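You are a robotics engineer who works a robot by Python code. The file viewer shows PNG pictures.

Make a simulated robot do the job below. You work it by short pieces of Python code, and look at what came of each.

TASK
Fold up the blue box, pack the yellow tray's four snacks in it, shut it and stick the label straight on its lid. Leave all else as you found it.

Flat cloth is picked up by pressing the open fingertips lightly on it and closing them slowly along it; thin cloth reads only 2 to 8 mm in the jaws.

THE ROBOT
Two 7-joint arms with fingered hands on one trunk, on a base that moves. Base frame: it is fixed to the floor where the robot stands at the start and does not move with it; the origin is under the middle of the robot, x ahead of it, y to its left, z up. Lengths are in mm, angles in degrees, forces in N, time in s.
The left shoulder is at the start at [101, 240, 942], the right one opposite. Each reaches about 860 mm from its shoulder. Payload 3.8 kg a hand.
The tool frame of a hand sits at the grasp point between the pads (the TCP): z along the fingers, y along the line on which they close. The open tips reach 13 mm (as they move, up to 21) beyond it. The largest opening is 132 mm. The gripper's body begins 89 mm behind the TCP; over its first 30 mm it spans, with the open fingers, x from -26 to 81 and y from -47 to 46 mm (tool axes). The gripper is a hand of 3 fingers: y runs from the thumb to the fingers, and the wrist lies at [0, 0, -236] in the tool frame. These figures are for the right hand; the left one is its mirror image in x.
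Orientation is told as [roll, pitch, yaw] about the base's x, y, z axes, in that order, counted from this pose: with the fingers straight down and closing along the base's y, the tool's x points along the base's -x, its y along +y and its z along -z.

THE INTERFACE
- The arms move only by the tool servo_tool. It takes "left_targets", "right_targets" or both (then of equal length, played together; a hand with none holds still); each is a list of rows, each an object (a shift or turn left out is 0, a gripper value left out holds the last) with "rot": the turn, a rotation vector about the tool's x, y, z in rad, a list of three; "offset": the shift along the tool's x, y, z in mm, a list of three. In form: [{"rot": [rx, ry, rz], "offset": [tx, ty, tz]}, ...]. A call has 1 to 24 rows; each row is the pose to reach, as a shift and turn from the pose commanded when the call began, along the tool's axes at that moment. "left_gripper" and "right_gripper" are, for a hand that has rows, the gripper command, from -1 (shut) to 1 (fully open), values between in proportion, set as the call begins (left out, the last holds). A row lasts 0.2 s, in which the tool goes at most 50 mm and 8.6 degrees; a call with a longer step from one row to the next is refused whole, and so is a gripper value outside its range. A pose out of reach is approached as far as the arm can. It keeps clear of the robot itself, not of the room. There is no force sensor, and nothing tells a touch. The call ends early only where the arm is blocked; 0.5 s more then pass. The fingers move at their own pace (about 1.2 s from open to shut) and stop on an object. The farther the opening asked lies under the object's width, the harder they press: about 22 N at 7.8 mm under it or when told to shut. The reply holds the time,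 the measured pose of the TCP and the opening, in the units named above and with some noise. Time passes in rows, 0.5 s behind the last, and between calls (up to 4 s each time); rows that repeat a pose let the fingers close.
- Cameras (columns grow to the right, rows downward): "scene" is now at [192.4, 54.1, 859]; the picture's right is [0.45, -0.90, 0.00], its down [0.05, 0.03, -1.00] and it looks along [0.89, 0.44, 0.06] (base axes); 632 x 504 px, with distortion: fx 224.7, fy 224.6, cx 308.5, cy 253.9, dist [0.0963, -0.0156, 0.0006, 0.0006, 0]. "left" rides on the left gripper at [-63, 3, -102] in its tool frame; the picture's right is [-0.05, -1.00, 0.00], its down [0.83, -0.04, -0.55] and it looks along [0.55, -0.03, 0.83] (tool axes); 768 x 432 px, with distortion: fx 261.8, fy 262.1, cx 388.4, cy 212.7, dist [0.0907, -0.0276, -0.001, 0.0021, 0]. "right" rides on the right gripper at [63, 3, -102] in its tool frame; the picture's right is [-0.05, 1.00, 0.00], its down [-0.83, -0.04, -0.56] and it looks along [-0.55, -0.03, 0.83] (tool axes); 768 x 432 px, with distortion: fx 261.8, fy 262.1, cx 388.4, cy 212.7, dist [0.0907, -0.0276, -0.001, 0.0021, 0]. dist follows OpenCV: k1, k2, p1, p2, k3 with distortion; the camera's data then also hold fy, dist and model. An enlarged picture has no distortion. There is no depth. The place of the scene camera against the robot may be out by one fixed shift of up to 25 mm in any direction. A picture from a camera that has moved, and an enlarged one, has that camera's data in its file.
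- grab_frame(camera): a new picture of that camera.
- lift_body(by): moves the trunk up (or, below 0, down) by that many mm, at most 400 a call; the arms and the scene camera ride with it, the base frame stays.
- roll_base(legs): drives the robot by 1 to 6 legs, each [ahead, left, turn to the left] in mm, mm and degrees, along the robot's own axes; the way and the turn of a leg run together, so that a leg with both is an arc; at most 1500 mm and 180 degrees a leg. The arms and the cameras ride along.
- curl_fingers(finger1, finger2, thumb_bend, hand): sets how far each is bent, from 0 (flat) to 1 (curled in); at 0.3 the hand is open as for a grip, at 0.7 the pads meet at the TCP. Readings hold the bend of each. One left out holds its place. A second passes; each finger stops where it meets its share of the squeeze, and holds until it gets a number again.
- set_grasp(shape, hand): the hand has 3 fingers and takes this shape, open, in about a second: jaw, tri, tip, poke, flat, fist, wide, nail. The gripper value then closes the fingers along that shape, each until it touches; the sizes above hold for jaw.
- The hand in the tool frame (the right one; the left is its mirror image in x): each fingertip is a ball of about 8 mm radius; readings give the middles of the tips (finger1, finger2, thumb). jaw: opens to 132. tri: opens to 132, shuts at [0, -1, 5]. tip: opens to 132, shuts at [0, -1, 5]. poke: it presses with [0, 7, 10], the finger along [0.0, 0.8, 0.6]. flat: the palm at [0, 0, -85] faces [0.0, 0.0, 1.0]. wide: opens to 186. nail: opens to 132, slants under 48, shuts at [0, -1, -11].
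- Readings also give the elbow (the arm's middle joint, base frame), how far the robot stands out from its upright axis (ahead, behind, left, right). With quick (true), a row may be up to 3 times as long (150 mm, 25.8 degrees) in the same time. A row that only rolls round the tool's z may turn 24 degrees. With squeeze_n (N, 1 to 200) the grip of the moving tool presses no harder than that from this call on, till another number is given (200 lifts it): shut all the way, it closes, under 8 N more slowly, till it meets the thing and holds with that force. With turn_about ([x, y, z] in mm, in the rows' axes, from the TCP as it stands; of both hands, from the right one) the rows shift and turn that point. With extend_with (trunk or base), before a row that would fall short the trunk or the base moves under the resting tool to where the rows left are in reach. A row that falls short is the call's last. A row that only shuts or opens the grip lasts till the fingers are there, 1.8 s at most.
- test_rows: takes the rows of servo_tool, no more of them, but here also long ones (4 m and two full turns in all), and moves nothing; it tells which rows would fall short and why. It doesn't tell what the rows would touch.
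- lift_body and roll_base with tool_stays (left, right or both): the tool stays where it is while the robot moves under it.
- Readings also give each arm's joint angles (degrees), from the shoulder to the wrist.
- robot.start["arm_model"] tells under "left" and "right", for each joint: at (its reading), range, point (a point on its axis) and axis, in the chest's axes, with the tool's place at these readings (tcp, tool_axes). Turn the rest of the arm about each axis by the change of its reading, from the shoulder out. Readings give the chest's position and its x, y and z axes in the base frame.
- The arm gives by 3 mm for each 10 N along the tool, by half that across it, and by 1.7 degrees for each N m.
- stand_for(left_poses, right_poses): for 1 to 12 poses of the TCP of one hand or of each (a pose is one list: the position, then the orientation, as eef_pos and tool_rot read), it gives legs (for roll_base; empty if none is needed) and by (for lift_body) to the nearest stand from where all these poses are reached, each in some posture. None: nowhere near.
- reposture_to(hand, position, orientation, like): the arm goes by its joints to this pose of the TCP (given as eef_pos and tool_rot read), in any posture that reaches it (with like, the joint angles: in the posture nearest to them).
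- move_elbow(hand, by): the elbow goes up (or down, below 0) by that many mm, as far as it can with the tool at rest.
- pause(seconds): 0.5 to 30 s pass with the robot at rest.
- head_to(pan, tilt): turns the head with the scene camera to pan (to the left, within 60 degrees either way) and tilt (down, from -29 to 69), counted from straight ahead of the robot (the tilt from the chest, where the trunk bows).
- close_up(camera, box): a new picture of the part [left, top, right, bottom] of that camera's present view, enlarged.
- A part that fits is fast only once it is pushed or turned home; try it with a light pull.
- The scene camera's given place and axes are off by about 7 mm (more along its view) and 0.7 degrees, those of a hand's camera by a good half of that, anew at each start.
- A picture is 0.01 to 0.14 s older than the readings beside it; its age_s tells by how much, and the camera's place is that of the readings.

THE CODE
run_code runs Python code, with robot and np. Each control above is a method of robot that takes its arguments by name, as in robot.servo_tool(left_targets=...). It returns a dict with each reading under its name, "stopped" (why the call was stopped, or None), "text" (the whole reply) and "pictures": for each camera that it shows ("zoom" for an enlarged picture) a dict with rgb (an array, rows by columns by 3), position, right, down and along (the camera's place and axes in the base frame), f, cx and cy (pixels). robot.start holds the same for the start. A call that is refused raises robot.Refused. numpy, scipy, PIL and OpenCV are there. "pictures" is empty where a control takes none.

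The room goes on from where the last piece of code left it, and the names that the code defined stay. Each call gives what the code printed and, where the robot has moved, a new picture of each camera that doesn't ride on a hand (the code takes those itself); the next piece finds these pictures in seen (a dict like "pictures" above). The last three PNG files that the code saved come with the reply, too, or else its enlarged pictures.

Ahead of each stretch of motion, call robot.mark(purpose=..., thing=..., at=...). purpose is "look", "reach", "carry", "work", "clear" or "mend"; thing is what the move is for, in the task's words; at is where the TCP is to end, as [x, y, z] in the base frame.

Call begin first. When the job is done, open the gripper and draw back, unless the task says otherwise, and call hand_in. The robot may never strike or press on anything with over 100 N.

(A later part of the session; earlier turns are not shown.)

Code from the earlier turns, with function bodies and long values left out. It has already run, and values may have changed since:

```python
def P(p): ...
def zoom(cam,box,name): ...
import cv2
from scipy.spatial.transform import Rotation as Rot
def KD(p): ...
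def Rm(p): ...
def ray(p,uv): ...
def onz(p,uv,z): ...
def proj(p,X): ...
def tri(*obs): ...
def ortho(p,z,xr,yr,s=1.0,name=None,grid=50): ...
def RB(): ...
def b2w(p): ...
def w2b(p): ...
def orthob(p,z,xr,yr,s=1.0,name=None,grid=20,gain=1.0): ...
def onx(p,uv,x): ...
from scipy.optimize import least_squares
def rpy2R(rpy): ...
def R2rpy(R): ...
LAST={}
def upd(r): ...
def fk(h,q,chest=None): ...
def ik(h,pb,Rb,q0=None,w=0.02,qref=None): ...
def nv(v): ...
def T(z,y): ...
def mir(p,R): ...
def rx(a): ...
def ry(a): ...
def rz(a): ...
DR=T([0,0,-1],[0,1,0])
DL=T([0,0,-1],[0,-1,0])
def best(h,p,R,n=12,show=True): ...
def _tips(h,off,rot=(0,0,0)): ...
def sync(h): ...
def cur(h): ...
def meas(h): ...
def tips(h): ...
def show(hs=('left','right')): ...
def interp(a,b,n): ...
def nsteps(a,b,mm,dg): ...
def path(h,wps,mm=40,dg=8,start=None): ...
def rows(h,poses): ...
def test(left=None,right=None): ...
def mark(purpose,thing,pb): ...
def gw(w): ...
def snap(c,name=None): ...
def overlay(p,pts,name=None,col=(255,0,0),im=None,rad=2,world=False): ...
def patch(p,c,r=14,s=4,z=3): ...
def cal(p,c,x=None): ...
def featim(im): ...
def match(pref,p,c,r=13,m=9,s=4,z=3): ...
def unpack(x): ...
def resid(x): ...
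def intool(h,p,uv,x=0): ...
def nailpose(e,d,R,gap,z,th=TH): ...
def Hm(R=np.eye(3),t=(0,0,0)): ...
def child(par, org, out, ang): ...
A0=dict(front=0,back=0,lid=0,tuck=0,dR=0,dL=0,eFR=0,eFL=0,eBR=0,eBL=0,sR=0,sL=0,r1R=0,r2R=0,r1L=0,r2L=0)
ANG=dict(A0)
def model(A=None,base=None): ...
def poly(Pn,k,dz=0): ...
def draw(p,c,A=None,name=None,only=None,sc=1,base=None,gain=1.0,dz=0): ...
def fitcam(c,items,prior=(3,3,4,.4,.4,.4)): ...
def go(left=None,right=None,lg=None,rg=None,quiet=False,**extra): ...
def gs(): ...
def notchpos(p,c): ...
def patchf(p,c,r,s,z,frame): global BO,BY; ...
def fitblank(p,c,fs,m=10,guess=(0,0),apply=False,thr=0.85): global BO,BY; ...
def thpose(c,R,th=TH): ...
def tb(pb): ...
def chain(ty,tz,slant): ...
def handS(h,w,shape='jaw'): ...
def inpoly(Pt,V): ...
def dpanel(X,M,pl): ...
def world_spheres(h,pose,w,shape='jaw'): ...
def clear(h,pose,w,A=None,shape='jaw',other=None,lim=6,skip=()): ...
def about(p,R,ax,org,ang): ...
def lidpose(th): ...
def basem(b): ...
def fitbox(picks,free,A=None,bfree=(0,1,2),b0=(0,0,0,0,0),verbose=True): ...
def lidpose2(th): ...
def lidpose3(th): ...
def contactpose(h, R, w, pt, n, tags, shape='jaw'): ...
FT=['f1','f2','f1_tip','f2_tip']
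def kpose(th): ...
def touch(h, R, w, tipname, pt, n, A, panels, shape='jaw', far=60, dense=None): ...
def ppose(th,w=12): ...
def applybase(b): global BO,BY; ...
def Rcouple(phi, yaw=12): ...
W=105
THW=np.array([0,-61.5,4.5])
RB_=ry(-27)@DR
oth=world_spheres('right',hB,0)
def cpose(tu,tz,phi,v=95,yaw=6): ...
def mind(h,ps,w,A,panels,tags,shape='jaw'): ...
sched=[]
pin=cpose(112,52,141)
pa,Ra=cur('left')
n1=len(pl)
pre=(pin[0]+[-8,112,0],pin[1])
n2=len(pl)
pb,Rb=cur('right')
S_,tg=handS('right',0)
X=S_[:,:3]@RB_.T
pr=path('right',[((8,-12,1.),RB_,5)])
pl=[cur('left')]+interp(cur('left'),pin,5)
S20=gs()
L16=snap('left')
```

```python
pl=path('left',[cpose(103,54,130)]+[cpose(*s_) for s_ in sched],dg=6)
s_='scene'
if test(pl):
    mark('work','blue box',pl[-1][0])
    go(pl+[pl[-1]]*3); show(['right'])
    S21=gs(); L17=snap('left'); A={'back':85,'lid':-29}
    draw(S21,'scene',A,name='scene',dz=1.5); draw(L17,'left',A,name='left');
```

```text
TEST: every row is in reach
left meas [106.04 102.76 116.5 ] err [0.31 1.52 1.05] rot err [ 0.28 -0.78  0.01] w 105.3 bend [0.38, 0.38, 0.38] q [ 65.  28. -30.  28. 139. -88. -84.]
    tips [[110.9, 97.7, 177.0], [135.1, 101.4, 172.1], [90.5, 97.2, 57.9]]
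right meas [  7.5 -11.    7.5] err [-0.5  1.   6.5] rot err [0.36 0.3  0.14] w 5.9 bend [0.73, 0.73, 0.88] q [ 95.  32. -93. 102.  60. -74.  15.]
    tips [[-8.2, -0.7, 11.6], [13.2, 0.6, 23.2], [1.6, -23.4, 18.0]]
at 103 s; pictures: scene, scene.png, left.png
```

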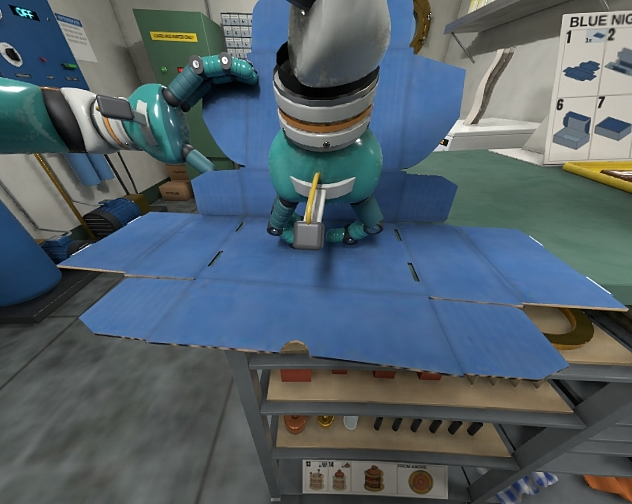

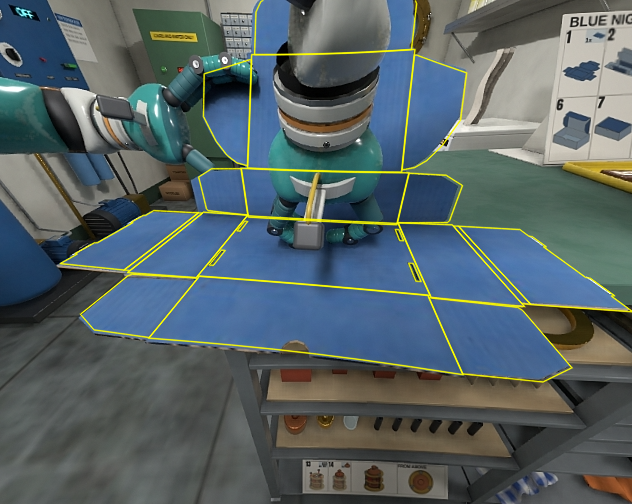

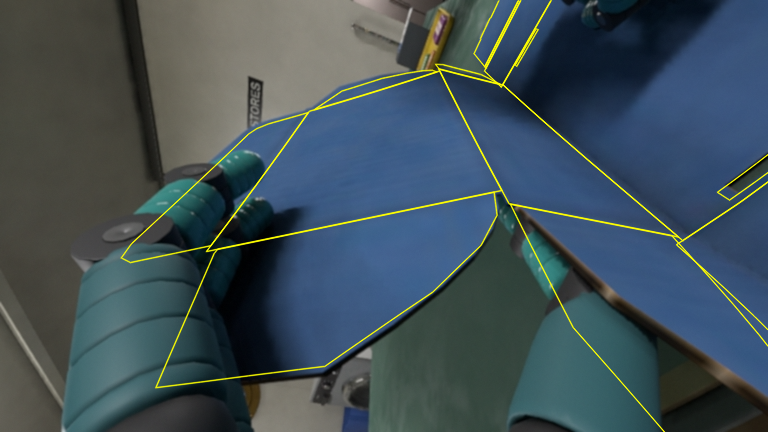

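```python
pl=path('left',[cpose(90,56,95),cpose(96,55,114)],dg=7)
go(pl)
S22=gs(); L18=snap('left'); A={'back':78,'lid':0}
draw(S22,'scene',A,name='scene',dz=1.5); draw(L18,'left',A,name='left');
```

```text
left meas [ 68.81  95.98 110.8 ] err [-1.84 -0.89 -0.38] rot err [ 0.1  -0.09  0.1 ] w 105.0 bend [0.38, 0.38, 0.38] q [  53.   32.  -24.   52.  134.  -80. -114.]
    tips [[34.6, 86.9, 160.3], [55.5, 89.7, 170.7], [94.4, 95.3, 53.7]]
at 105 s; pictures: scene, scene.png, left.png
```

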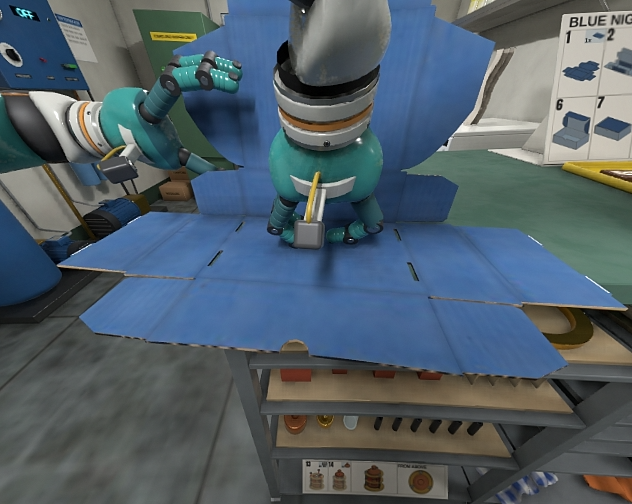

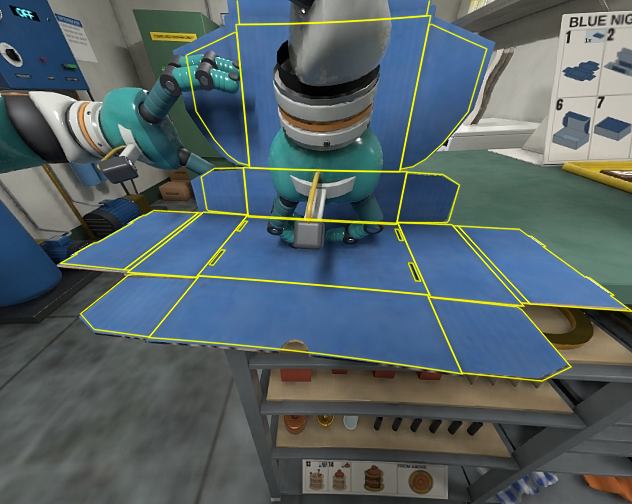

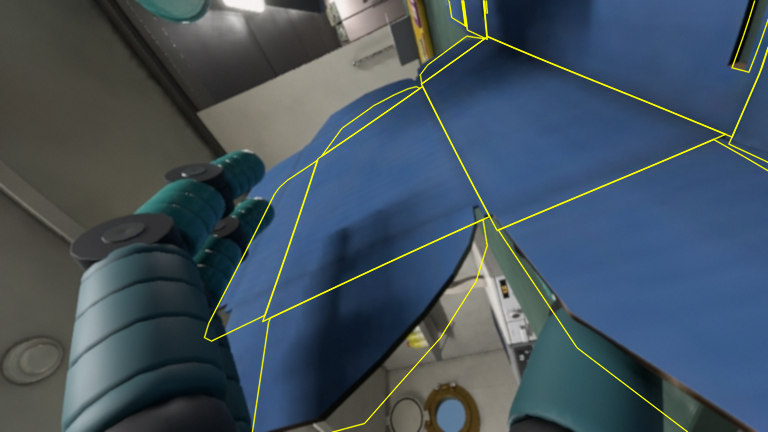

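```python
pk=[(S22,s_,'base',(54.5,110,1.5),(241,223)),(S22,s_,'base',(-54.5,110,1.5),(209,266)),(S22,s_,'base',(-54.5,-110,1.5),(416,281)),(S22,s_,'base',(54.5,-110,1.5),(397,229)),
(S22,s_,'r2L',(70,69.5,1.5),(57,266)),(S22,s_,'r2R',(70,-69.5,1.5),(627,307)),(S22,s_,'eFL',(70,55,1.5),(79,319)),(S22,s_,'front',(71.5,113,1.5),(464,374)),(S22,s_,'front',(71.5,-113,1.5),(147,342)),
(S22,s_,'eBL',(70,-55,1.5),(191,180)),(S22,s_,'eBR',(70,55,1.5),(458,186)),(S22,s_,'back',(71.5,-113,1.5),(406,173)),
(S22,s_,'lid',(145.5,104,1.5),(223,14)),(S22,s_,'dL',(63,-118,1.5),(172,52)),(S22,s_,'dR',(63,118,1.5),(496,43)),(S22,s_,'lid',(145.5,-104,1.5),(435,6)),(L18,'left','dL',(63,-64,1.5),(320,416)),(L18,'left','back',(71.5,113,1.5),(492,215))]
a,b=fitbox(pk,['back','lid','dL','dR','eBL','front'],{'back':78,'lid':8},bfree=(0,1,2))
print(clear('left',meas('left'),W,a,lim=12))
```

```text
{'back': 84.5, 'lid': -1.7, 'dL': 4.0, 'dR': 0.1, 'eBL': 4.7, 'front': -2.4} base [-0.91  0.8   0.96  0.    0.  ] res mm [5.  0.7 2.2 3.2 3.7 1.  1.4 1.1 1.7 2.  3.1 1.7 2.1 5.7 4.2 1.7 3.1 0.7]
{'back:th': 5, 'back:th_tip': 5, 'eBL:th': -7, 'eBL:th_tip': 5}
at 105 s; pictures: none, as the robot has not moved
```

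```python
applybase(b); ANG.update(a)
pl=path('left',[cpose(89,56,95,yaw=7),cpose(87,56,75,yaw=9),cpose(86,56,61,yaw=11)],dg=8)
pl+= [pl[-1]]*3
back=path('left',[cpose(90,56,85,yaw=8),cpose(102,54,112,yaw=4)],dg=8,start=pl[-1])
if test(pl+back):
    mark('work','blue box',pl[-1][0])
    go(pl+back)
    S22=gs(); L18=snap('left'); A={'back':76,'lid':-10}
    draw(S22,'scene',A,name='scene',dz=1.5); draw(L18,'left',A,name='left');
```

```text
box in table frame [-113.36  204.83    0.  ] -5.7
TEST: every row is in reach
left meas [ 78.32  97.45 110.2 ] err [-0.38 -0.43 -0.82] rot err [ 0.21 -0.29 -0.12] w 105.1 bend [0.38, 0.38, 0.38] q [  56.   30.  -22.   45.  132.  -85. -114.]
    tips [[45.4, 89.7, 160.8], [67.4, 91.9, 171.4], [101.7, 94.4, 54.2]]
at 109 s; pictures: scene, scene.png, left.png
```

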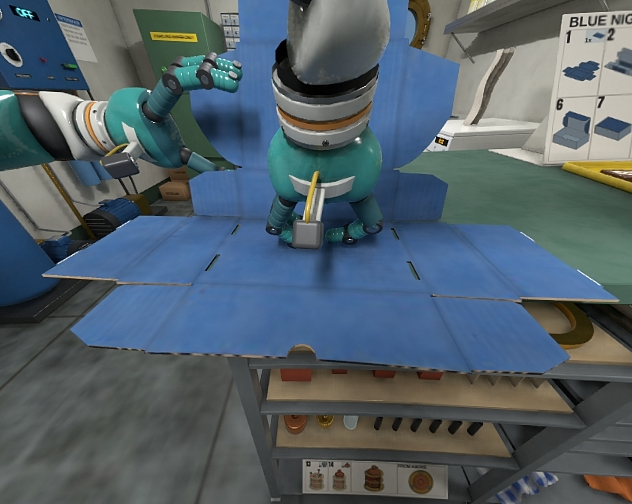

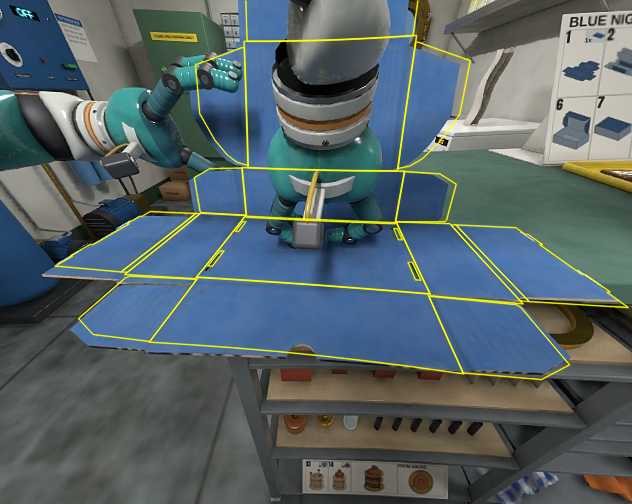

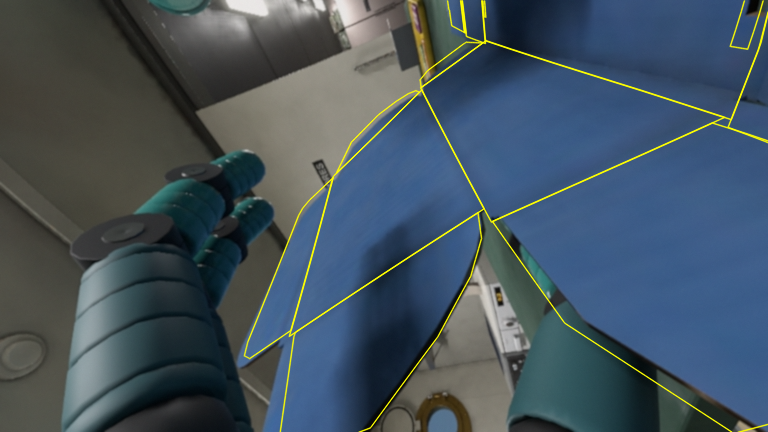

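```python
from scipy.ndimage import map_coordinates, gaussian_filter
SHAPE={'left':'jaw','right':'nail'}
def handmask(q,shape_hw):
    m=np.zeros(shape_hw,np.uint8)
    for h in('left','right'):
        X,r,tag=world_spheres(h,meas(h),LAST[h+'_grip_width'],SHAPE[h])
        el=w2b(LAST[h+'_elbow']); wr=meas(h)[0]-236*meas(h)[1][:,2]
        X=np.vstack([X,np.linspace(wr,el,8)]); r=np.r_[r,[52]*8]
        Xw=b2w(X); U=proj(q,Xw); D=(Xw-q['position'])@q['along']; dist=np.linalg.norm(Xw-q['position'],axis=1)
        for u_,d_,di,r_ in zip(U,D,dist,r):
            if d_>15 and di>r_+8 and abs(u_[0])<3000: cv2.circle(m,(int(u_[0]),int(u_[1])),int((r_+3)*q['f']/d_*(di/d_)**0.7),1,-1)
    return m
def autofit(pics,free,A=None,bfree=(0,1,2),b0=(0,0,0,0,0),rad=(14,8,4,3),name=None,apply=True,skip=()):
    A={**ANG,**(A or {})}; b=np.array(b0,float); bfree=list(bfree); pre=[]
    for p,c in pics:
        q=cal(p,c); im=p['rgb'].astype(float); f=(im[...,2]-im[...,1])/(im.sum(2)+15)
        pre.append((q,gaussian_filter(np.clip(f,0.03,0.14),0.7),handmask(q,f.shape)))
    x0=np.array([A[k] for k in free]+[b[i] for i in bfree],float); x=x0.copy()
    def mk(x):
        a=dict(A); a.update(zip(free,x[:len(free)])); bb=b.copy(); bb[bfree]=x[len(free):]; return a,bb
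    for R_ in rad:
        a,bb=mk(x); Pn=model(a,basem(bb)); obs=[]
        for q,f,hm in pre:
            cam=w2b(q['position']); Hh,Ww=f.shape; sil=np.zeros((Hh,Ww),np.uint8); E={}
            for k,(M,pl) in Pn.items():
                dz=1.5 if (cam-M[:3,3])@M[:3,2]>0 else -1.5
                V=np.array([[*v,dz] for v in pl]); V2=np.roll(V,-1,0)
                Ld=np.vstack([np.linspace(s0,s1,10,endpoint=False) for s0,s1 in zip(V,V2)]); U=proj(q,b2w(Ld@M[:3,:3].T+M[:3,3])); U=U[np.abs(U).max(1)<4000]
                if len(U)>2 and not k.startswith('slot'): cv2.fillPoly(sil,[np.round(U).astype(np.int32)],1)
                E[k]=(V,V2)
            for k,(V,V2) in E.items():
                if k in skip: continue
                M=Pn[k][0]; cen=V.mean(0)
                for s0,s1 in zip(V,V2):
                    Ln=np.linalg.norm(s1-s0)
                    if Ln<4: continue
                    t=(s1-s0)/Ln; n=np.array([t[1],-t[0],0]); n*=np.sign(n@(s0-cen))*(-1 if k.startswith('slot') else 1)
                    for lam in np.linspace(0,1,max(3,int(Ln/7))+2)[1:-1]:
                        l=s0+(s1-s0)*lam; X=b2w(np.array([l,l+t,l+n])@M[:3,:3].T+M[:3,3]); U=proj(q,X)
                        if np.abs(U).max()>4000: continue
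                        tt=nv(U[1]-U[0]); nn=np.array([tt[1],-tt[0]]); nn*=np.sign(nn@(U[2]-U[0])); u0=U[0]
                        if not(6<u0[0]<Ww-6 and 6<u0[1]<Hh-6) or hm[int(u0[1]),int(u0[0])]: continue
                        uo=np.clip(np.round(u0+nn*3.5).astype(int),0,[Ww-1,Hh-1])
                        if sil[uo[1],uo[0]] and not k.startswith('slot'): continue
                        sc=np.linalg.norm(X[0]-q['position'])/q['f']; Rp=max(2.5,R_/sc) if not k.startswith('slot') else max(2.5,min(R_,6)/sc)
                        ss=np.arange(-Rp,Rp,0.25); pr_=map_coordinates(f,[u0[1]+ss*nn[1],u0[0]+ss*nn[0]],order=1,mode='nearest'); g=-np.gradient(pr_,0.25)
                        i=np.argmax(g*np.exp(-(ss/Rp)**2*0.7))
                        if g[i]>0.015: obs.append((q,k,l,u0+ss[i]*nn,nn,sc))
        groups={}
        for o in obs: groups.setdefault((id(o[0]),o[1]),[]).append(o)
        G=[(g[0][0],g[0][1],np.array([o[2] for o in g]),np.array([o[3] for o in g]),np.array([o[4] for o in g]),np.array([o[5] for o in g])) for g in groups.values()]
        def fun(x):
            a,bb=mk(x); Pn=model(a,basem(bb))
            return np.concatenate([((proj(q,b2w(L@Pn[k][0][:3,:3].T+Pn[k][0][:3,3]))-U)*N).sum(1)*sc for q,k,L,U,N,sc in G]+[0.05*(x-x0)])
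        s=least_squares(fun,x,loss='cauchy',f_scale=max(1,R_/4)); x=s.x
    a,bb=mk(x); print({k:round(float(a[k]),1) for k in free},'base',bb,'n',len(obs),'median res',round(float(np.median(np.abs(s.fun))),2))
    if name:
        for i,(p,c) in enumerate(pics): draw(p,c,a,name=name+str(i),base=basem(bb))
    if apply: applybase(bb); ANG.update(a)
    return a,bb
a,b=autofit([(S22,'scene'),(L18,'left')],['back','lid','dL','dR','eBL','eBR','front','tuck'],{'back':76,'lid':-10},b0=(-3,1,2,0,0),name='f')
```

```text
{'back': 72.8, 'lid': -6.7, 'dL': 7.7, 'dR': 0.5, 'eBL': 4.0, 'eBR': -7.0, 'front': -1.7, 'tuck': -0.6} base [-2.94  1.89  2.3   0.    0.  ] n 387 median res 0.52
box in table frame [-116.1   207.01    0.  ] -3.4
at 109 s; pictures: f0.png, f1.png
```

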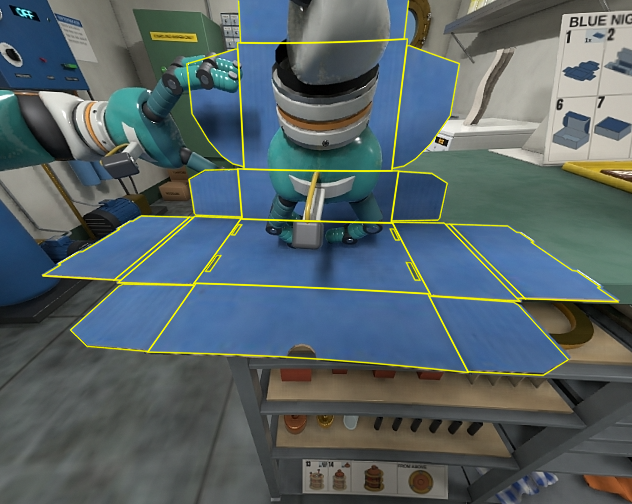

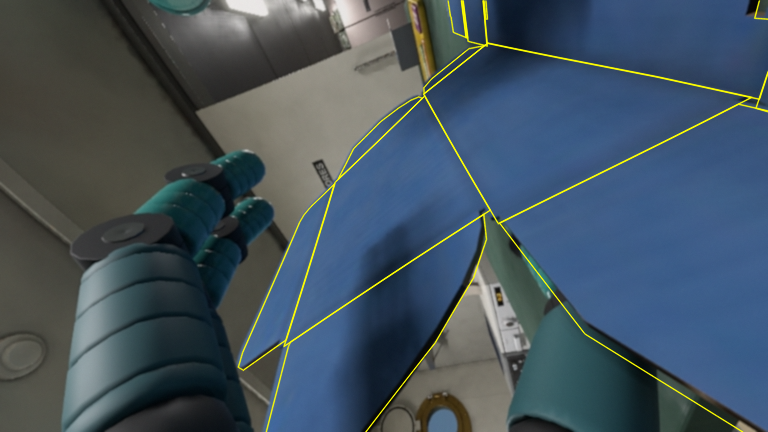

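```python
def earpt(k,phi,s,hh,off,A=None):
    M,pl=model({**(A or {}),k:phi})[k]; sg=np.sign(pl[3][1])
    return M[:3,:3]@[s,sg*hh,-off]+M[:3,3]
oth=world_spheres('right',meas('right'),6,'nail')
def earpose(phi):
    wall=np.interp(phi,[0,30,70,100,135],[74,82,78,72,66])
    c=earpt('eBL',phi,np.interp(phi,[0,60,135],[50,52,55]),30,11.5,{'back':wall})
    R=Rcouple(np.interp(phi,[0,60,135],[108,100,95]),np.interp(phi,[0,60,135],[0,5,28]))
    R=Rot.from_rotvec(R[:,0]*0).as_matrix()@R
    return thpose(c,R,THW),wall
for phi in [-5,10,30,50,70,90,110,125,138]:
    ps,wall=earpose(phi); q,e,a_=ik('left',*ps)
    print(phi,np.round(ps[0]+ps[1]@THW),np.round(q),round(e),clear('left',ps,W,{'back':wall,'eBL':max(phi,0)},other=oth,lim=8))
```

```text
-5 [ 97. 162.  26.] [  64.   27.    1.   15.  108. -106. -122.] 0 {'eBL:th': 7, 'eBL:th_tip': 5}
10 [ 83. 165.  30.] [  54.   30.   -5.   36.  119. -100. -112.] 0 {'eBL:th': 6, 'eBL:th_tip': 1}
30 [ 62. 163.  33.] [  46.   31.   -4.   51.  121.  -94. -103.] 0 {'eBL:th_tip': 1}
50 [ 47. 155.  37.] [ 41.  31.  -3.  61. 120. -90. -96.] 0 {'eBL:th_tip': 1}
70 [ 35. 142.  40.] [ 36.  30.  -1.  72. 118. -84. -89.] 0 {'eBL:th_tip': 1}
90 [ 31. 124.  45.] [ 30.  27.   1.  83. 112. -76. -81.] 0 {'eBL:th_tip': 1}
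110 [ 32. 105.  48.] [ 27.  24.   1.  91. 106. -67. -75.] 0 {'eBL:th_tip': 1}
125 [37. 91. 49.] [ 25.  23.  -1.  95. 102. -60. -71.] 0 {'eBL:th_tip': 1}
138 [44. 80. 47.] [ 25.  22.  -3.  97.  99. -55. -69.] 0 {'eBL:th_tip': 1}
at 109 s; pictures: none, as the robot has not moved
```

```python
c=earpt('eBL',0,50,32,12,{'back':74}); p0=thpose(c,Rcouple(108,5),THW)
pl=path('left',[p0+(20,)]+[earpose(t)[0] for t in [15,30,45,60,75,90,105,118,128,137]],mm=20)
pl+=[pl[-1]]*2
if test(pl):
    mark('work','blue box',pl[-1][0])
    go(pl)
    S23=gs(); L19=snap('left')
    a,b=autofit([(S23,'scene'),(L19,'left')],['back','eBL'],{'back':66,'eBL':135},name='f',apply=False)
```

```text
TEST: every row is in reach
left meas [ 36.46  82.93 109.7 ] err [-0.45  0.85  0.85] rot err [-0.09 -0.05  0.09] w 105.1 bend [0.38, 0.38, 0.38] q [ 29.  42. -24.  97. 126. -35. -80.]
    tips [[24.0, 70.4, 168.0], [45.1, 82.5, 171.5], [42.8, 81.9, 48.9]]
{'back': 62.3, 'eBL': 136.8} base [0.29 0.25 0.11 0.   0.  ] n 414 median res 0.65
at 113 s; pictures: scene, left.png, f0.png, f1.png
```

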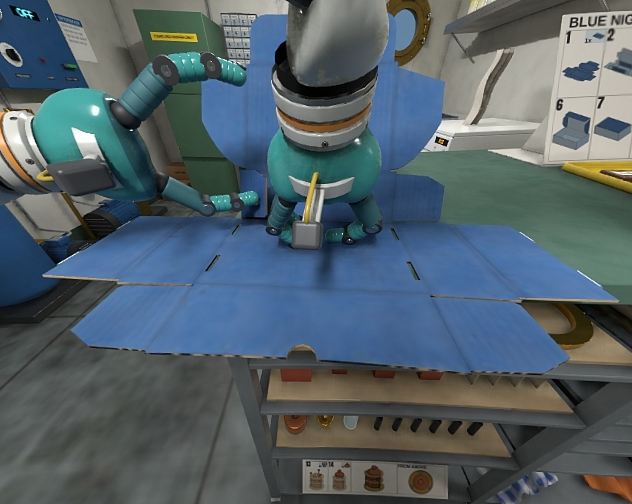

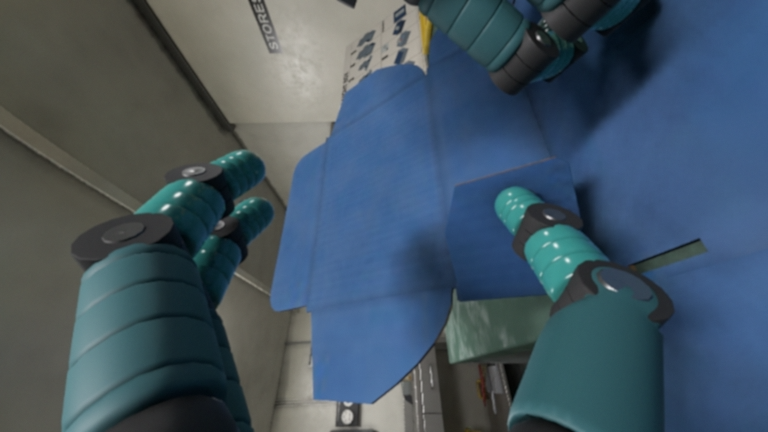

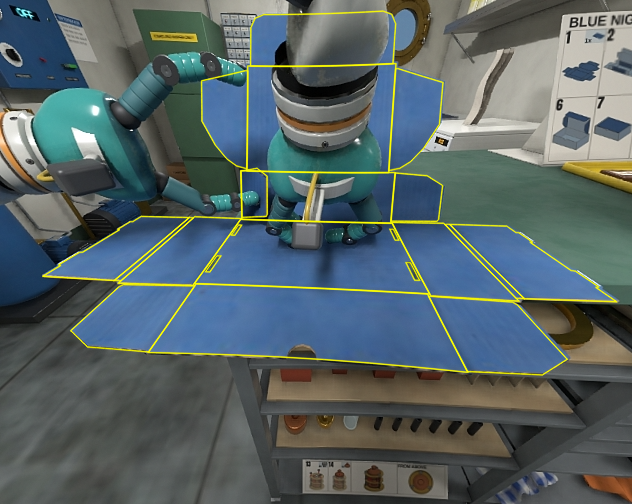

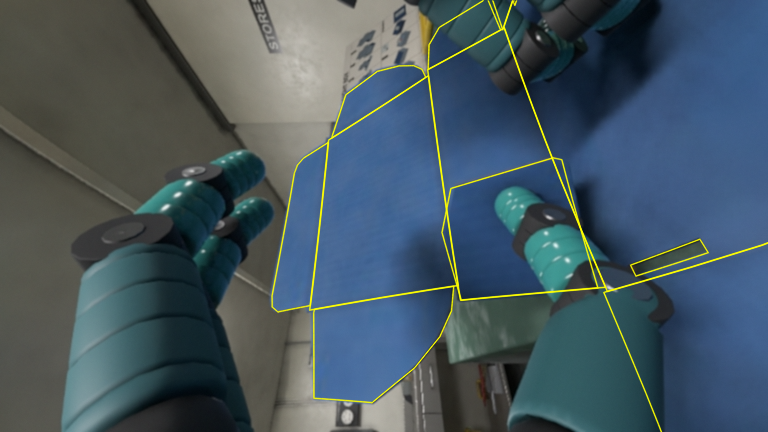

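```python
def fpose(th,w=12):
    yaw=np.interp(th,[0,90,140],[0,18,18]); pit=np.interp(th,[0,90,140],[8,16,36])
    R=rz(yaw)@rx(-90-pit)@rz(-90)@DL
    ps=touch('left',R,w,'f2_tip',(-73.5-60,np.interp(th,[0,60],[92,84]),1.5),(0,0,1),A0,['front','eFL'])
    return about(*ps,(0,1,0),np.array([-73.5,0,1.5]),th)
RV=ry(-4)@DR; hV=(np.array([14,-16,1.5]),RV); oth=world_spheres('right',hV,6,'nail')
A={'back':73,'eBL':76}
q=[50,45,-40,100,90,-50,-100]
for th in [0,20,45,70,90,110,125,138]:
    ps=fpose(th); q,e,a_=ik('left',*ps,q0=q)
    print(th,np.round(ps[0]),np.round(q),round(e),clear('left',ps,12,{**A,'front':th},other=oth,lim=10),clear('right',hV,6,{**A,'front':th},'nail',skip=('base','table'),lim=10))
f0=fpose(-9)
pl=path('left',[earpose(t)[0] for t in [120,100,80]],mm=22); n1=len(pl)
pl+=path('left',[(pl[-1][0]+[-22,50,3],pl[-1][1])],start=pl[-1],mm=28); n2=len(pl)
mid=interp(pl[-1],(np.array([-146,212,45.]),f0[1]),13); pl+=mid
pl+=path('left',[((-146,208,f0[0][2]),f0[1],35),((-135,150,f0[0][2]),f0[1],35),f0+(30,)],start=pl[-1])
for i,p in enumerate(pl):
    c1=clear('left',p,W if i<n2+2 else (60 if i<n2+6 else 12),A,other=oth,lim=8)
    if c1: print(i,c1)
print(len(pl),n1,n2); test(pl+[fpose(t) for t in range(0,139,23)])
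```

```text
0 [-120.   95.  -21.] [  19.   -3.   29.   84.   91. -115. -172.] 18 {'front:f2': 1, 'front:f2_tip': 0, 'eFL:f2': 2, 'eFL:f2_tip': 2, 'table:th': 5} {}
20 [-124.   93.   -3.] [   9.   15.    3.   88.  113.  -87. -160.] 0 {'front:f2': 1, 'front:f2_tip': 0, 'eFL:f2': 3, 'eFL:f2_tip': 4} {}
45 [-122.   90.   19.] [   4.   20.   -0.  102.  110.  -73. -128.] 0 {'front:f2': 2, 'front:f2_tip': 0, 'eFL:f2': 8, 'eFL:f2_tip': 8} {}
70 [-110.   89.   38.] [  5.  30.  -5. 112. 103. -62. -91.] 0 {'front:f2': 3, 'front:f2_tip': 0} {}
90 [-95.  89.  49.] [ 13.  39. -11. 115.  98. -59. -62.] 0 {'front:f2': 4, 'front:f2_tip': 0} {}
110 [-79.  88.  53.] [ 19.  46. -16. 116.  94. -56. -34.] 0 {'front:f2': 6, 'front:f2_tip': 0, 'front:th_tip': 10} {}
125 [-65.  86.  52.] [ 27.  51. -23. 115.  92. -55. -15.] 0 {'front:f2': 8, 'front:f2_tip': 0, 'front:th_tip': 9} {}
138 [-54.  85.  48.] [ 36.  54. -31. 112.  94. -57.  -1.] 0 {'front:f2': 9, 'front:f2_tip': 0, 'front:th_tip': 9} {'front:f1': 7}
0 {'eBL:th': -8, 'eBL:th_tip': 2}
1 {'eBL:th': -4, 'eBL:th_tip': -9}
2 {'eBL:th_tip': -3}
23 {'eFL:f2_tip': 7}
24 {'front:f2_tip': 8, 'table:th': 1}
25 3 5
TEST: left hand would fall short: row 14, 15, 16, 17, 18, 19, 20 (row 14: joint 6, 7 at its end (1 is at the shoulder); short by 22.0 mm and 5.0 degrees; another posture of the arm reaches the last pose; with extend_with the robot looks for a place from which the rows are in reach)
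at 113 s; pictures: scene
```

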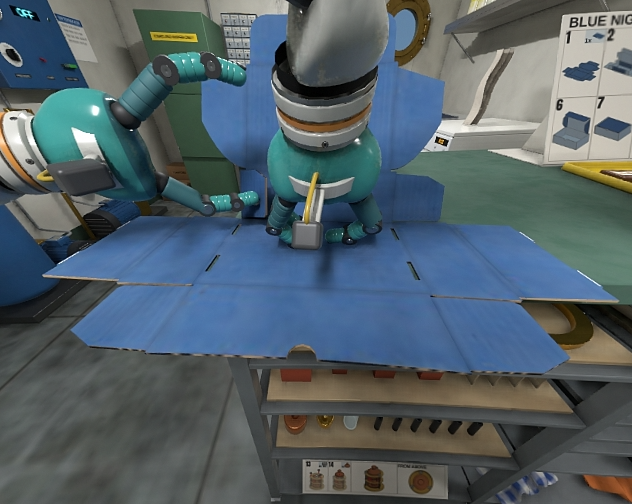

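```python
ALLF=['f1','f2','th','f1_tip','f2_tip','th_tip']
def fpose(th,w=12,verbose=False):
    yaw=np.interp(th,[0,90,140],[26,24,20]); tilt=np.interp(th,[0,60,100,140],[0,8,18,30]); roll=np.interp(th,[0,70,140],[0,0,32])
    R=rz(yaw)@rx(-90+tilt)@rz(0)@DL; R=R@rz(roll)
    M=model({'front':th})['front'][0]; n=M[:3,2]; pt=M[:3,:3]@[59,0,-1.5]+M[:3,3]
    S,tag=handS('left',w); m=np.isin(tag,ALLF); X=S[m,:3]@R.T; r=S[m,3]; s=X@n+r
    wt=np.exp((s-s.max())/3.0); wt/=wt.sum(); c=(wt[:,None]*(X+r[:,None]*n)).sum(0); c=c+n*(s.max()-c@n)
    p=pt-c; p[1]=np.interp(th,[0,60,100,140],[48,58,76,80])
    if verbose: print('   contact v',round(p[1]+c[1]),'camera dir',-R[:,0])
    return (p,R)
q=[30,42,-24,97,110,-40,-80]
for th in [0,20,45,60,75,90,110,125,138]:
    ps=fpose(th,verbose=True); q,e,a_=ik('left',*ps,q0=q)
    print(th,np.round(ps[0]),np.round(q),round(e),clear('left',ps,12,{**A,'front':th},other=oth,lim=8))
```

```text
contact v 86 camera dir [-0.9  -0.44 -0.  ]
0 [-114.   48.  -56.] [ -1.  16. -10.  98. 106. -57. -94.] 0 {'front:f1': 0, 'front:f2': 0, 'eFL:f2': 7}
   contact v 91 camera dir [-0.9  -0.43 -0.  ]
20 [-126.   51.  -37.] [ -3.  20. -11. 106. 103. -54. -87.] 0 {'front:f2': 0}
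   contact v 91 camera dir [-0.91 -0.42 -0.  ]
45 [-122.   56.  -13.] [ -1.  24. -12. 111.  99. -52. -76.] 0 {'front:f2': 0}
   contact v 86 camera dir [-0.91 -0.42 -0.  ]
60 [-115.   58.    4.] [  1.  27. -12. 114.  96. -51. -70.] 0 {'front:f2': 0, 'front:f2_tip': 5, 'eFL:f2': 8}
   contact v 77 camera dir [-0.91 -0.4  -0.04]
75 [-107.   65.   26.] [  4.  32. -12. 118.  92. -50. -62.] 0 {'front:f2': 1, 'front:f2_tip': 0}
   contact v 72 camera dir [-0.92 -0.36 -0.15]
90 [-95.  72.  43.] [  9.  37. -13. 120.  90. -50. -60.] 0 {'front:f2': 6, 'front:f2_tip': 0}
   contact v 96 camera dir [-0.92 -0.26 -0.29]
110 [-66.  77.  78.] [ 20.  44. -16. 119.  89. -52. -58.] 0 {'front:th': 2, 'front:th_tip': 0, 'eFL:th': 3}
   contact v 109 camera dir [-0.91 -0.16 -0.38]
125 [-51.  78.  74.] [ 26.  48. -20. 116.  90. -53. -63.] 0 {'front:th': 0, 'front:th_tip': 0, 'eFL:th': 0, 'eFL:th_tip': 5}
   contact v 114 camera dir [-0.89 -0.06 -0.45]
138 [-43.  80.  64.] [ 30.  50. -24. 114.  90. -54. -68.] 0 {'front:th': 1, 'front:th_tip': 1, 'eFL:th': 0, 'eFL:th_tip': 4}
at 113 s; pictures: none, as the robot has not moved
```

```python
def fpose(th,w=12,verbose=False):
    yaw=np.interp(th,[0,90,140],[26,24,20]); tilt=np.interp(th,[0,60,100,140],[0,8,18,30]); roll=np.interp(th,[0,75,140],[0,0,-48])
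    R=rz(yaw)@rx(-90+tilt)@DL@rz(roll)
    M=model({'front':th})['front'][0]; n=M[:3,2]; pt=M[:3,:3]@[59,0,-1.5]+M[:3,3]
    S,tag=handS('left',w); m=np.isin(tag,ALLF); X=S[m,:3]@R.T; r=S[m,3]; s=X@n+r
    wt=np.exp((s-s.max())/3.0); wt/=wt.sum(); c=(wt[:,None]*(X+r[:,None]*n)).sum(0); c=c+n*(s.max()-c@n)
    p=pt-c; p[1]=np.interp(th,[0,60,100,140],[48,58,76,82])
    if verbose: print('   contact v',round(p[1]+c[1]),'camera dir',-R[:,0])
    return (p,R)
for th in [75,90,110,125,138]:
    ps=fpose(th,verbose=True); q,e,a_=ik('left',*ps,q0=q)
    print(th,np.round(ps[0]),np.round(q),round(e),clear('left',ps,12,{**A,'front':th},other=oth,lim=8))
f0=fpose(0); f0=(f0[0]+[0,0,-9],f0[1])
pl=path('left',[earpose(t)[0] for t in [120,100,80]],mm=22); n1=len(pl)
pl+=path('left',[(pl[-1][0]+[-25,45,3],pl[-1][1])],start=pl[-1],mm=28); n2=len(pl)
pl+=path('left',[((-120,170,95),f0[1],35),((-175,140,60),f0[1],35),((-192,115,0),f0[1],35),((-175,90,-62),f0[1],35),f0+(30,)],start=pl[-1])
for i,p in enumerate(pl):
    c1=clear('left',p,W if i<n2+2 else (60 if i<n2+6 else 12),A,other=oth,lim=12)
    if c1: print(i,c1)
print(len(pl),n1,n2); test(pl+[fpose(t) for t in range(0,139,46)])
print(w2b([*LAST['robot x, y, heading'][:2],0]))
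```

```text
contact v 79 camera dir [-0.91 -0.41 -0.  ]
75 [-107.   65.   25.] [  4.  32. -12. 118.  92. -50. -60.] 0 {'front:f2': 0, 'front:f2_tip': 0}
   contact v 81 camera dir [-0.88 -0.45  0.19]
90 [-99.  72.  38.] [  8.  37. -13. 120.  90. -50. -41.] 0 {'front:f2': 2, 'front:f2_tip': 0}
   contact v 84 camera dir [-0.77 -0.49  0.41]
110 [-83.  78.  48.] [ 15.  43. -16. 119.  89. -51. -19.] 0 {'front:f2': 4, 'front:f2_tip': 0}
   contact v 85 camera dir [-0.65 -0.53  0.54]
125 [-69.  80.  50.] [ 21.  47. -20. 117.  89. -52.  -3.] 0 {'front:f2': 6, 'front:f2_tip': 0}
   contact v 87 camera dir [-0.52 -0.57  0.63]
138 [-57.  82.  48.] [ 26.  50. -23. 115.  89. -53.   8.] 0 {'front:f2': 7, 'front:f2_tip': 0}
0 {'eBL:th': -8, 'eBL:th_tip': 2}
1 {'eBL:th': -4, 'eBL:th_tip': -9}
2 {'eBL:th_tip': -3}
17 {'front:f2': 6, 'eFL:f2': 9}
18 {'front:f1': 7, 'front:f2': 8}
19 3 5
TEST: every row is in reach
[-475.8   -31.94 -879.1 ]
at 113 s; pictures: scene
```

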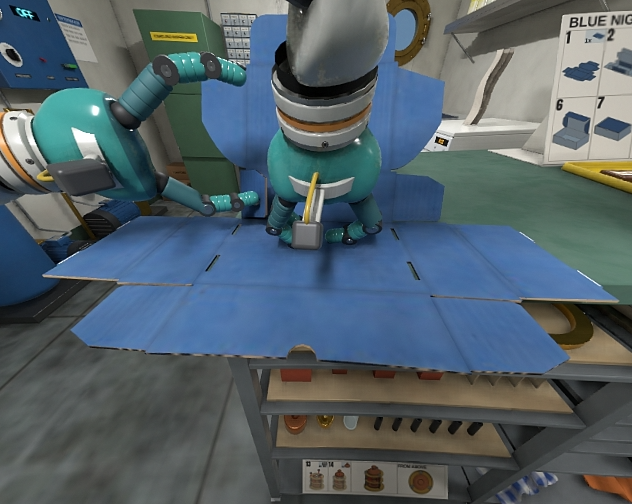

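```python
pb,Rb=cur('right')
pr=[(pb,Rb)]*0
pr=path('right',[(pb+[0,0,12],None,12)]); pr+=interp(pr[-1],(np.array([14,-16,9.]),RV),4); pr+=interp(pr[-1],(np.array([14,-16,-6.5]),RV),3)
mark('reach','blue box',f0[0])
go(pl[:n2],quiet=True)
go(pl[n2:],pr,lg=gw(12))
S24=gs()
a,b=autofit([(S24,'scene')],['back','lid','eBL','front'],{'back':70,'eBL':76},name='f')
```

```text
left meas [-114.69   48.94  -66.7 ] err [-0.87  0.94 -1.71] rot err [-0.18 -0.09 -0.2 ] w 11.9 bend [0.67, 0.67, 0.66] q [   3.   29.  -24.   96.  125.  -44. -105.]
    tips [[-122.8, 39.1, -52.7], [-101.6, 49.4, -52.4], [-113.1, 45.6, -81.7]]
right meas [ 15.64 -13.47   2.2 ] err [1.64 2.53 8.7 ] rot err [ 0.2  -0.   -0.09] w 5.7 bend [0.74, 0.73, 0.59] q [ 93.  30. -86.  82.  87. -75. -15.]
    tips [[2.9, -4.0, 12.7], [27.5, -2.3, 12.5], [14.2, -25.8, 14.2]]
{'back': 62.7, 'lid': -7.6, 'eBL': 69.3, 'front': -1.7} base [1.53 0.66 0.03 0.   0.  ] n 279 median res 0.5
box in table frame [-114.53  207.57    0.  ] -3.4
at 118 s; pictures: scene, f0.png
```

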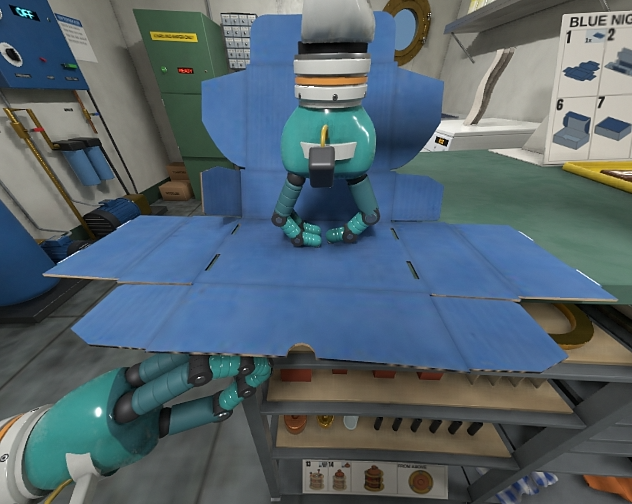

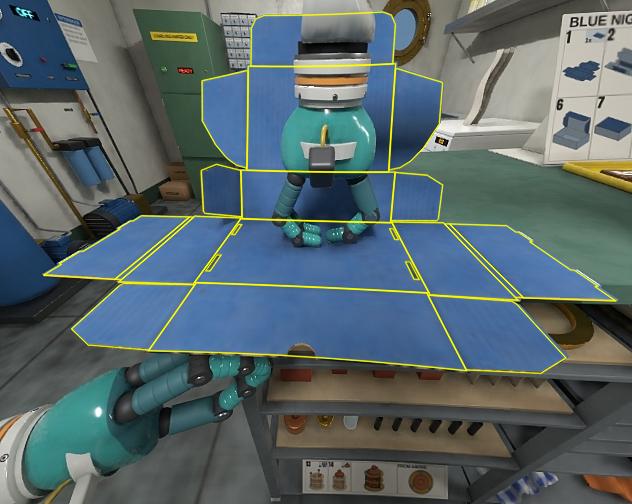

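```python
pl=path('left',[fpose(t) for t in [0,8,17,27,37,47,57,67,76,85,94,103,112,120,127,133]],mm=20,dg=8.4)
if test(pl):
    mark('work','blue box',pl[-1][0])
    go(pl); show(['right'])
    S25=gs(); L20=snap('left')
    a,b=autofit([(S25,'scene'),(L20,'left')],['back','front','eFL','eFR'],{'front':131},name='f',apply=False)
```

```text
TEST: every row is in reach
left meas [-62.64  80.51  50.9 ] err [-0.92 -0.44  2.17] rot err [-0.24 -0.13 -0.15] w 12.9 bend [0.67, 0.67, 0.66] q [ 46.  70. -56. 117. 111. -24.  -4.]
    tips [[-57.1, 68.5, 64.5], [-43.3, 81.6, 50.5], [-72.8, 78.7, 39.4]]
right meas [ 15.7  -14.78   1.7 ] err [3.24 1.89 8.2 ] rot err [ 0.4  -0.1  -0.17] w 6.3 bend [0.73, 0.73, 0.58] q [ 92.  30. -86.  81.  87. -75. -15.]
    tips [[2.7, -3.3, 12.2], [27.5, -3.7, 12.0], [14.3, -27.9, 13.0]]
{'back': 62.5, 'front': 132.8, 'eFL': -7.1, 'eFR': 0.2} base [ 0.02  1.13 -1.29  0.    0.  ] n 307 median res 0.85
at 122 s; pictures: scene, left.png, f0.png, f1.png
```

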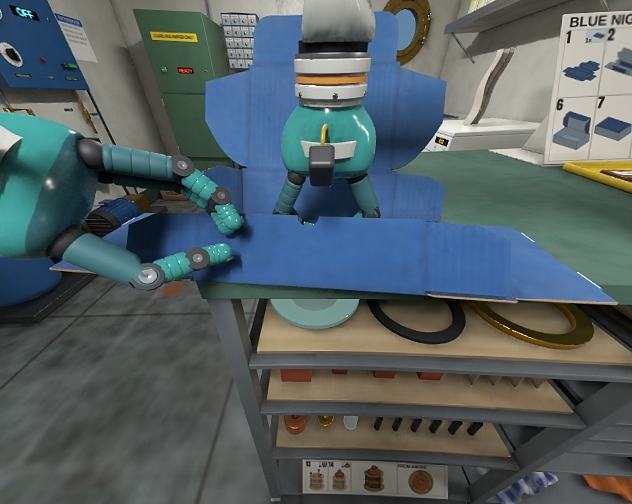

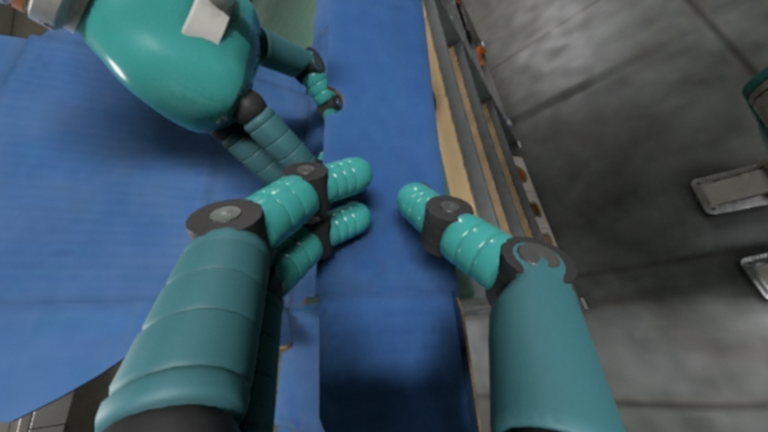

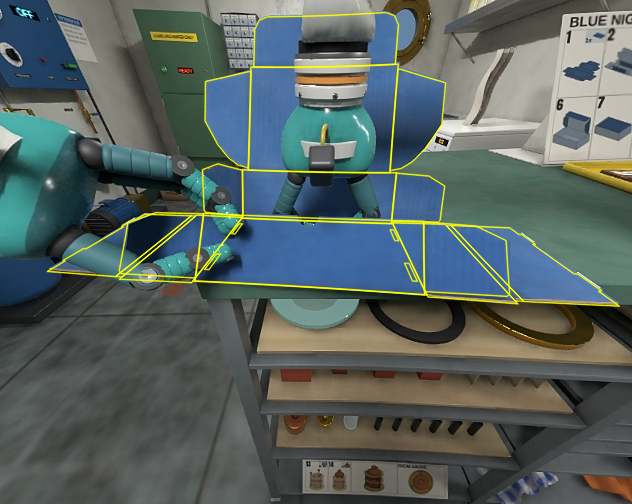

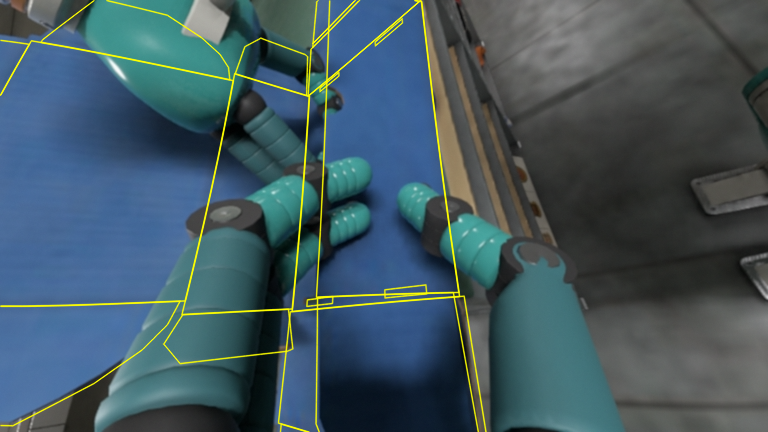

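```python
applybase(b); ANG.update(back=62.5,front=68,eFL=-2)
def earpose2(h,k,phi,wallang,R,w,s,hh,tip,shape='jaw'):
    A={('front' if k[1]=='F' else 'back'):wallang,k:phi}; M,pl_=model(A)[k]; sg=np.sign(pl_[3][1])
    return touch(h,R,w,tip,M[:3,:3]@[s,sg*hh,0]+M[:3,3],M[:3,2],A,[k],shape,far=45),A
def eFLpose(phi):
    R=rz(np.interp(phi,[0,60,137],[30,20,-22]))@rx(-48)@DL
    return earpose2('left','eFL',phi,np.interp(phi,[0,30,70,100,137],[68,77,74,68,62]),R,12,np.interp(phi,[0,60,137],[46,48,52]),np.interp(phi,[0,90],[34,36]),'f2_tip')
oth=world_spheres('right',meas('right'),6,'nail')
for phi in [-6,10,30,50,70,90,110,125,140]:
    ps,A=eFLpose(phi); q,e,a_=ik('left',*ps)
    print(phi,np.round(ps[0]),np.round(q),round(e),clear('left',ps,12,A,other=oth,lim=9))
```

```text
box in table frame [-114.45  208.7     0.  ] -4.7
-6 [-126.  162.   17.] [ 12.  66. -18. 128.  82. -50. -26.] 0 {'eFL:f2': 0, 'eFL:f2_tip': 4}
10 [-109.  167.   24.] [ 16.  66. -19. 124.  86. -52. -30.] 0 {'eFL:f2': 0, 'eFL:f2_tip': 2}
30 [-84. 166.  31.] [ 23.  65. -22. 118.  92. -55. -35.] 0 {'eFL:f2': 0, 'eFL:f2_tip': 1, 'sL:th_tip': 8}
50 [-69. 158.  36.] [ 28.  63. -25. 114.  95. -57. -39.] 0 {'eFL:f1': 7, 'eFL:f1_tip': 7, 'eFL:f2': 0, 'eFL:f2_tip': 0}
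70 [-57. 148.  40.] [ 35.  61. -28. 108. 100. -62. -47.] 0 {'eFL:f1': 3, 'eFL:f1_tip': 2, 'eFL:f2': 1, 'eFL:f2_tip': 0}
90 [-52. 136.  45.] [ 42.  58. -33. 100. 107. -69. -58.] 0 {'eFL:f1': 3, 'eFL:f1_tip': 0, 'eFL:f2': 5, 'eFL:f2_tip': 2}
110 [-50. 123.  48.] [ 50.  56. -40.  93. 113. -75. -69.] 0 {'eFL:f1': 6, 'eFL:f1_tip': 0, 'eFL:f2_tip': 5}
125 [-51. 112.  49.] [ 56.  54. -45.  87. 116. -79. -76.] 0 {'eFL:f1': 8, 'eFL:f1_tip': 0, 'eFL:f2_tip': 7}
140 [-55. 101.  48.] [ 60.  52. -50.  84. 119. -82. -81.] 0 {'eFL:f1_tip': 0, 'eFL:f2_tip': 9}
at 122 s; pictures: none, as the robot has not moved
```

```python
def eFLpose(phi):
    R=rz(np.interp(phi,[0,60,140],[30,18,-25]))@rx(-48)@DL
    return earpose2('left','eFL',phi,np.interp(phi,[0,30,70,100,137],[68,77,74,68,62]),R,12,np.interp(phi,[0,60,140],[46,52,70]),np.interp(phi,[0,90],[34,36]),'f2_tip')
pl=[fpose(136),fpose(139),fpose(139),fpose(139)]
pl+=path('left',[fpose(t) for t in [127,113,99,85,71,58]],mm=25,start=pl[-1])
e0,_=eFLpose(-14)
pl+=path('left',[((-140,120,12),interp(pl[-1],e0,2)[0][1],25),e0+(25,)],start=pl[-1])
for i,p in enumerate(pl[-8:]):
    print(i,np.round(p[0]),clear('left',p,12,{'front':66},lim=8))
if test(pl):
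    mark('work','blue box',pl[3][0])
    go(pl)
    S26=gs(); L21=snap('left')
    a,b=autofit([(S26,'scene'),(L21,'left')],['back','front','eFL','eFR','eBL'],{'front':70},name='f')
```

```text
0 [-109.   63.   19.] {'front:f2': -6, 'front:f2_tip': -4, 'eFL:f2': 3}
1 [-116.   58.    1.] {}
2 [-124.   78.    5.] {}
3 [-132.   99.    8.] {}
4 [-140.  120.   12.] {}
5 [-137.  133.   13.] {}
6 [-135.  145.   13.] {}
7 [-132.  158.   14.] {'eFL:f2': 6}
TEST: every row is in reach
left meas [-131.4   157.64   15.9 ] err [ 0.42 -0.17  1.75] rot err [-0.09 -0.05 -0.04] w 12.3 bend [0.67, 0.66, 0.66] q [ 30.  83. -46. 130.  84. -28. -19.]
    tips [[-134.8, 140.3, 22.7], [-114.3, 151.9, 23.0], [-135.0, 163.9, 2.3]]
{'back': 63.0, 'front': 66.8, 'eFL': -1.4, 'eFR': -0.7, 'eBL': 70.3} base [ 1.54  1.01 -0.29  0.    0.  ] n 419 median res 0.85
box in table frame [-112.84  209.58    0.  ] -4.9
at 127 s; pictures: scene, left.png, f0.png, f1.png
```

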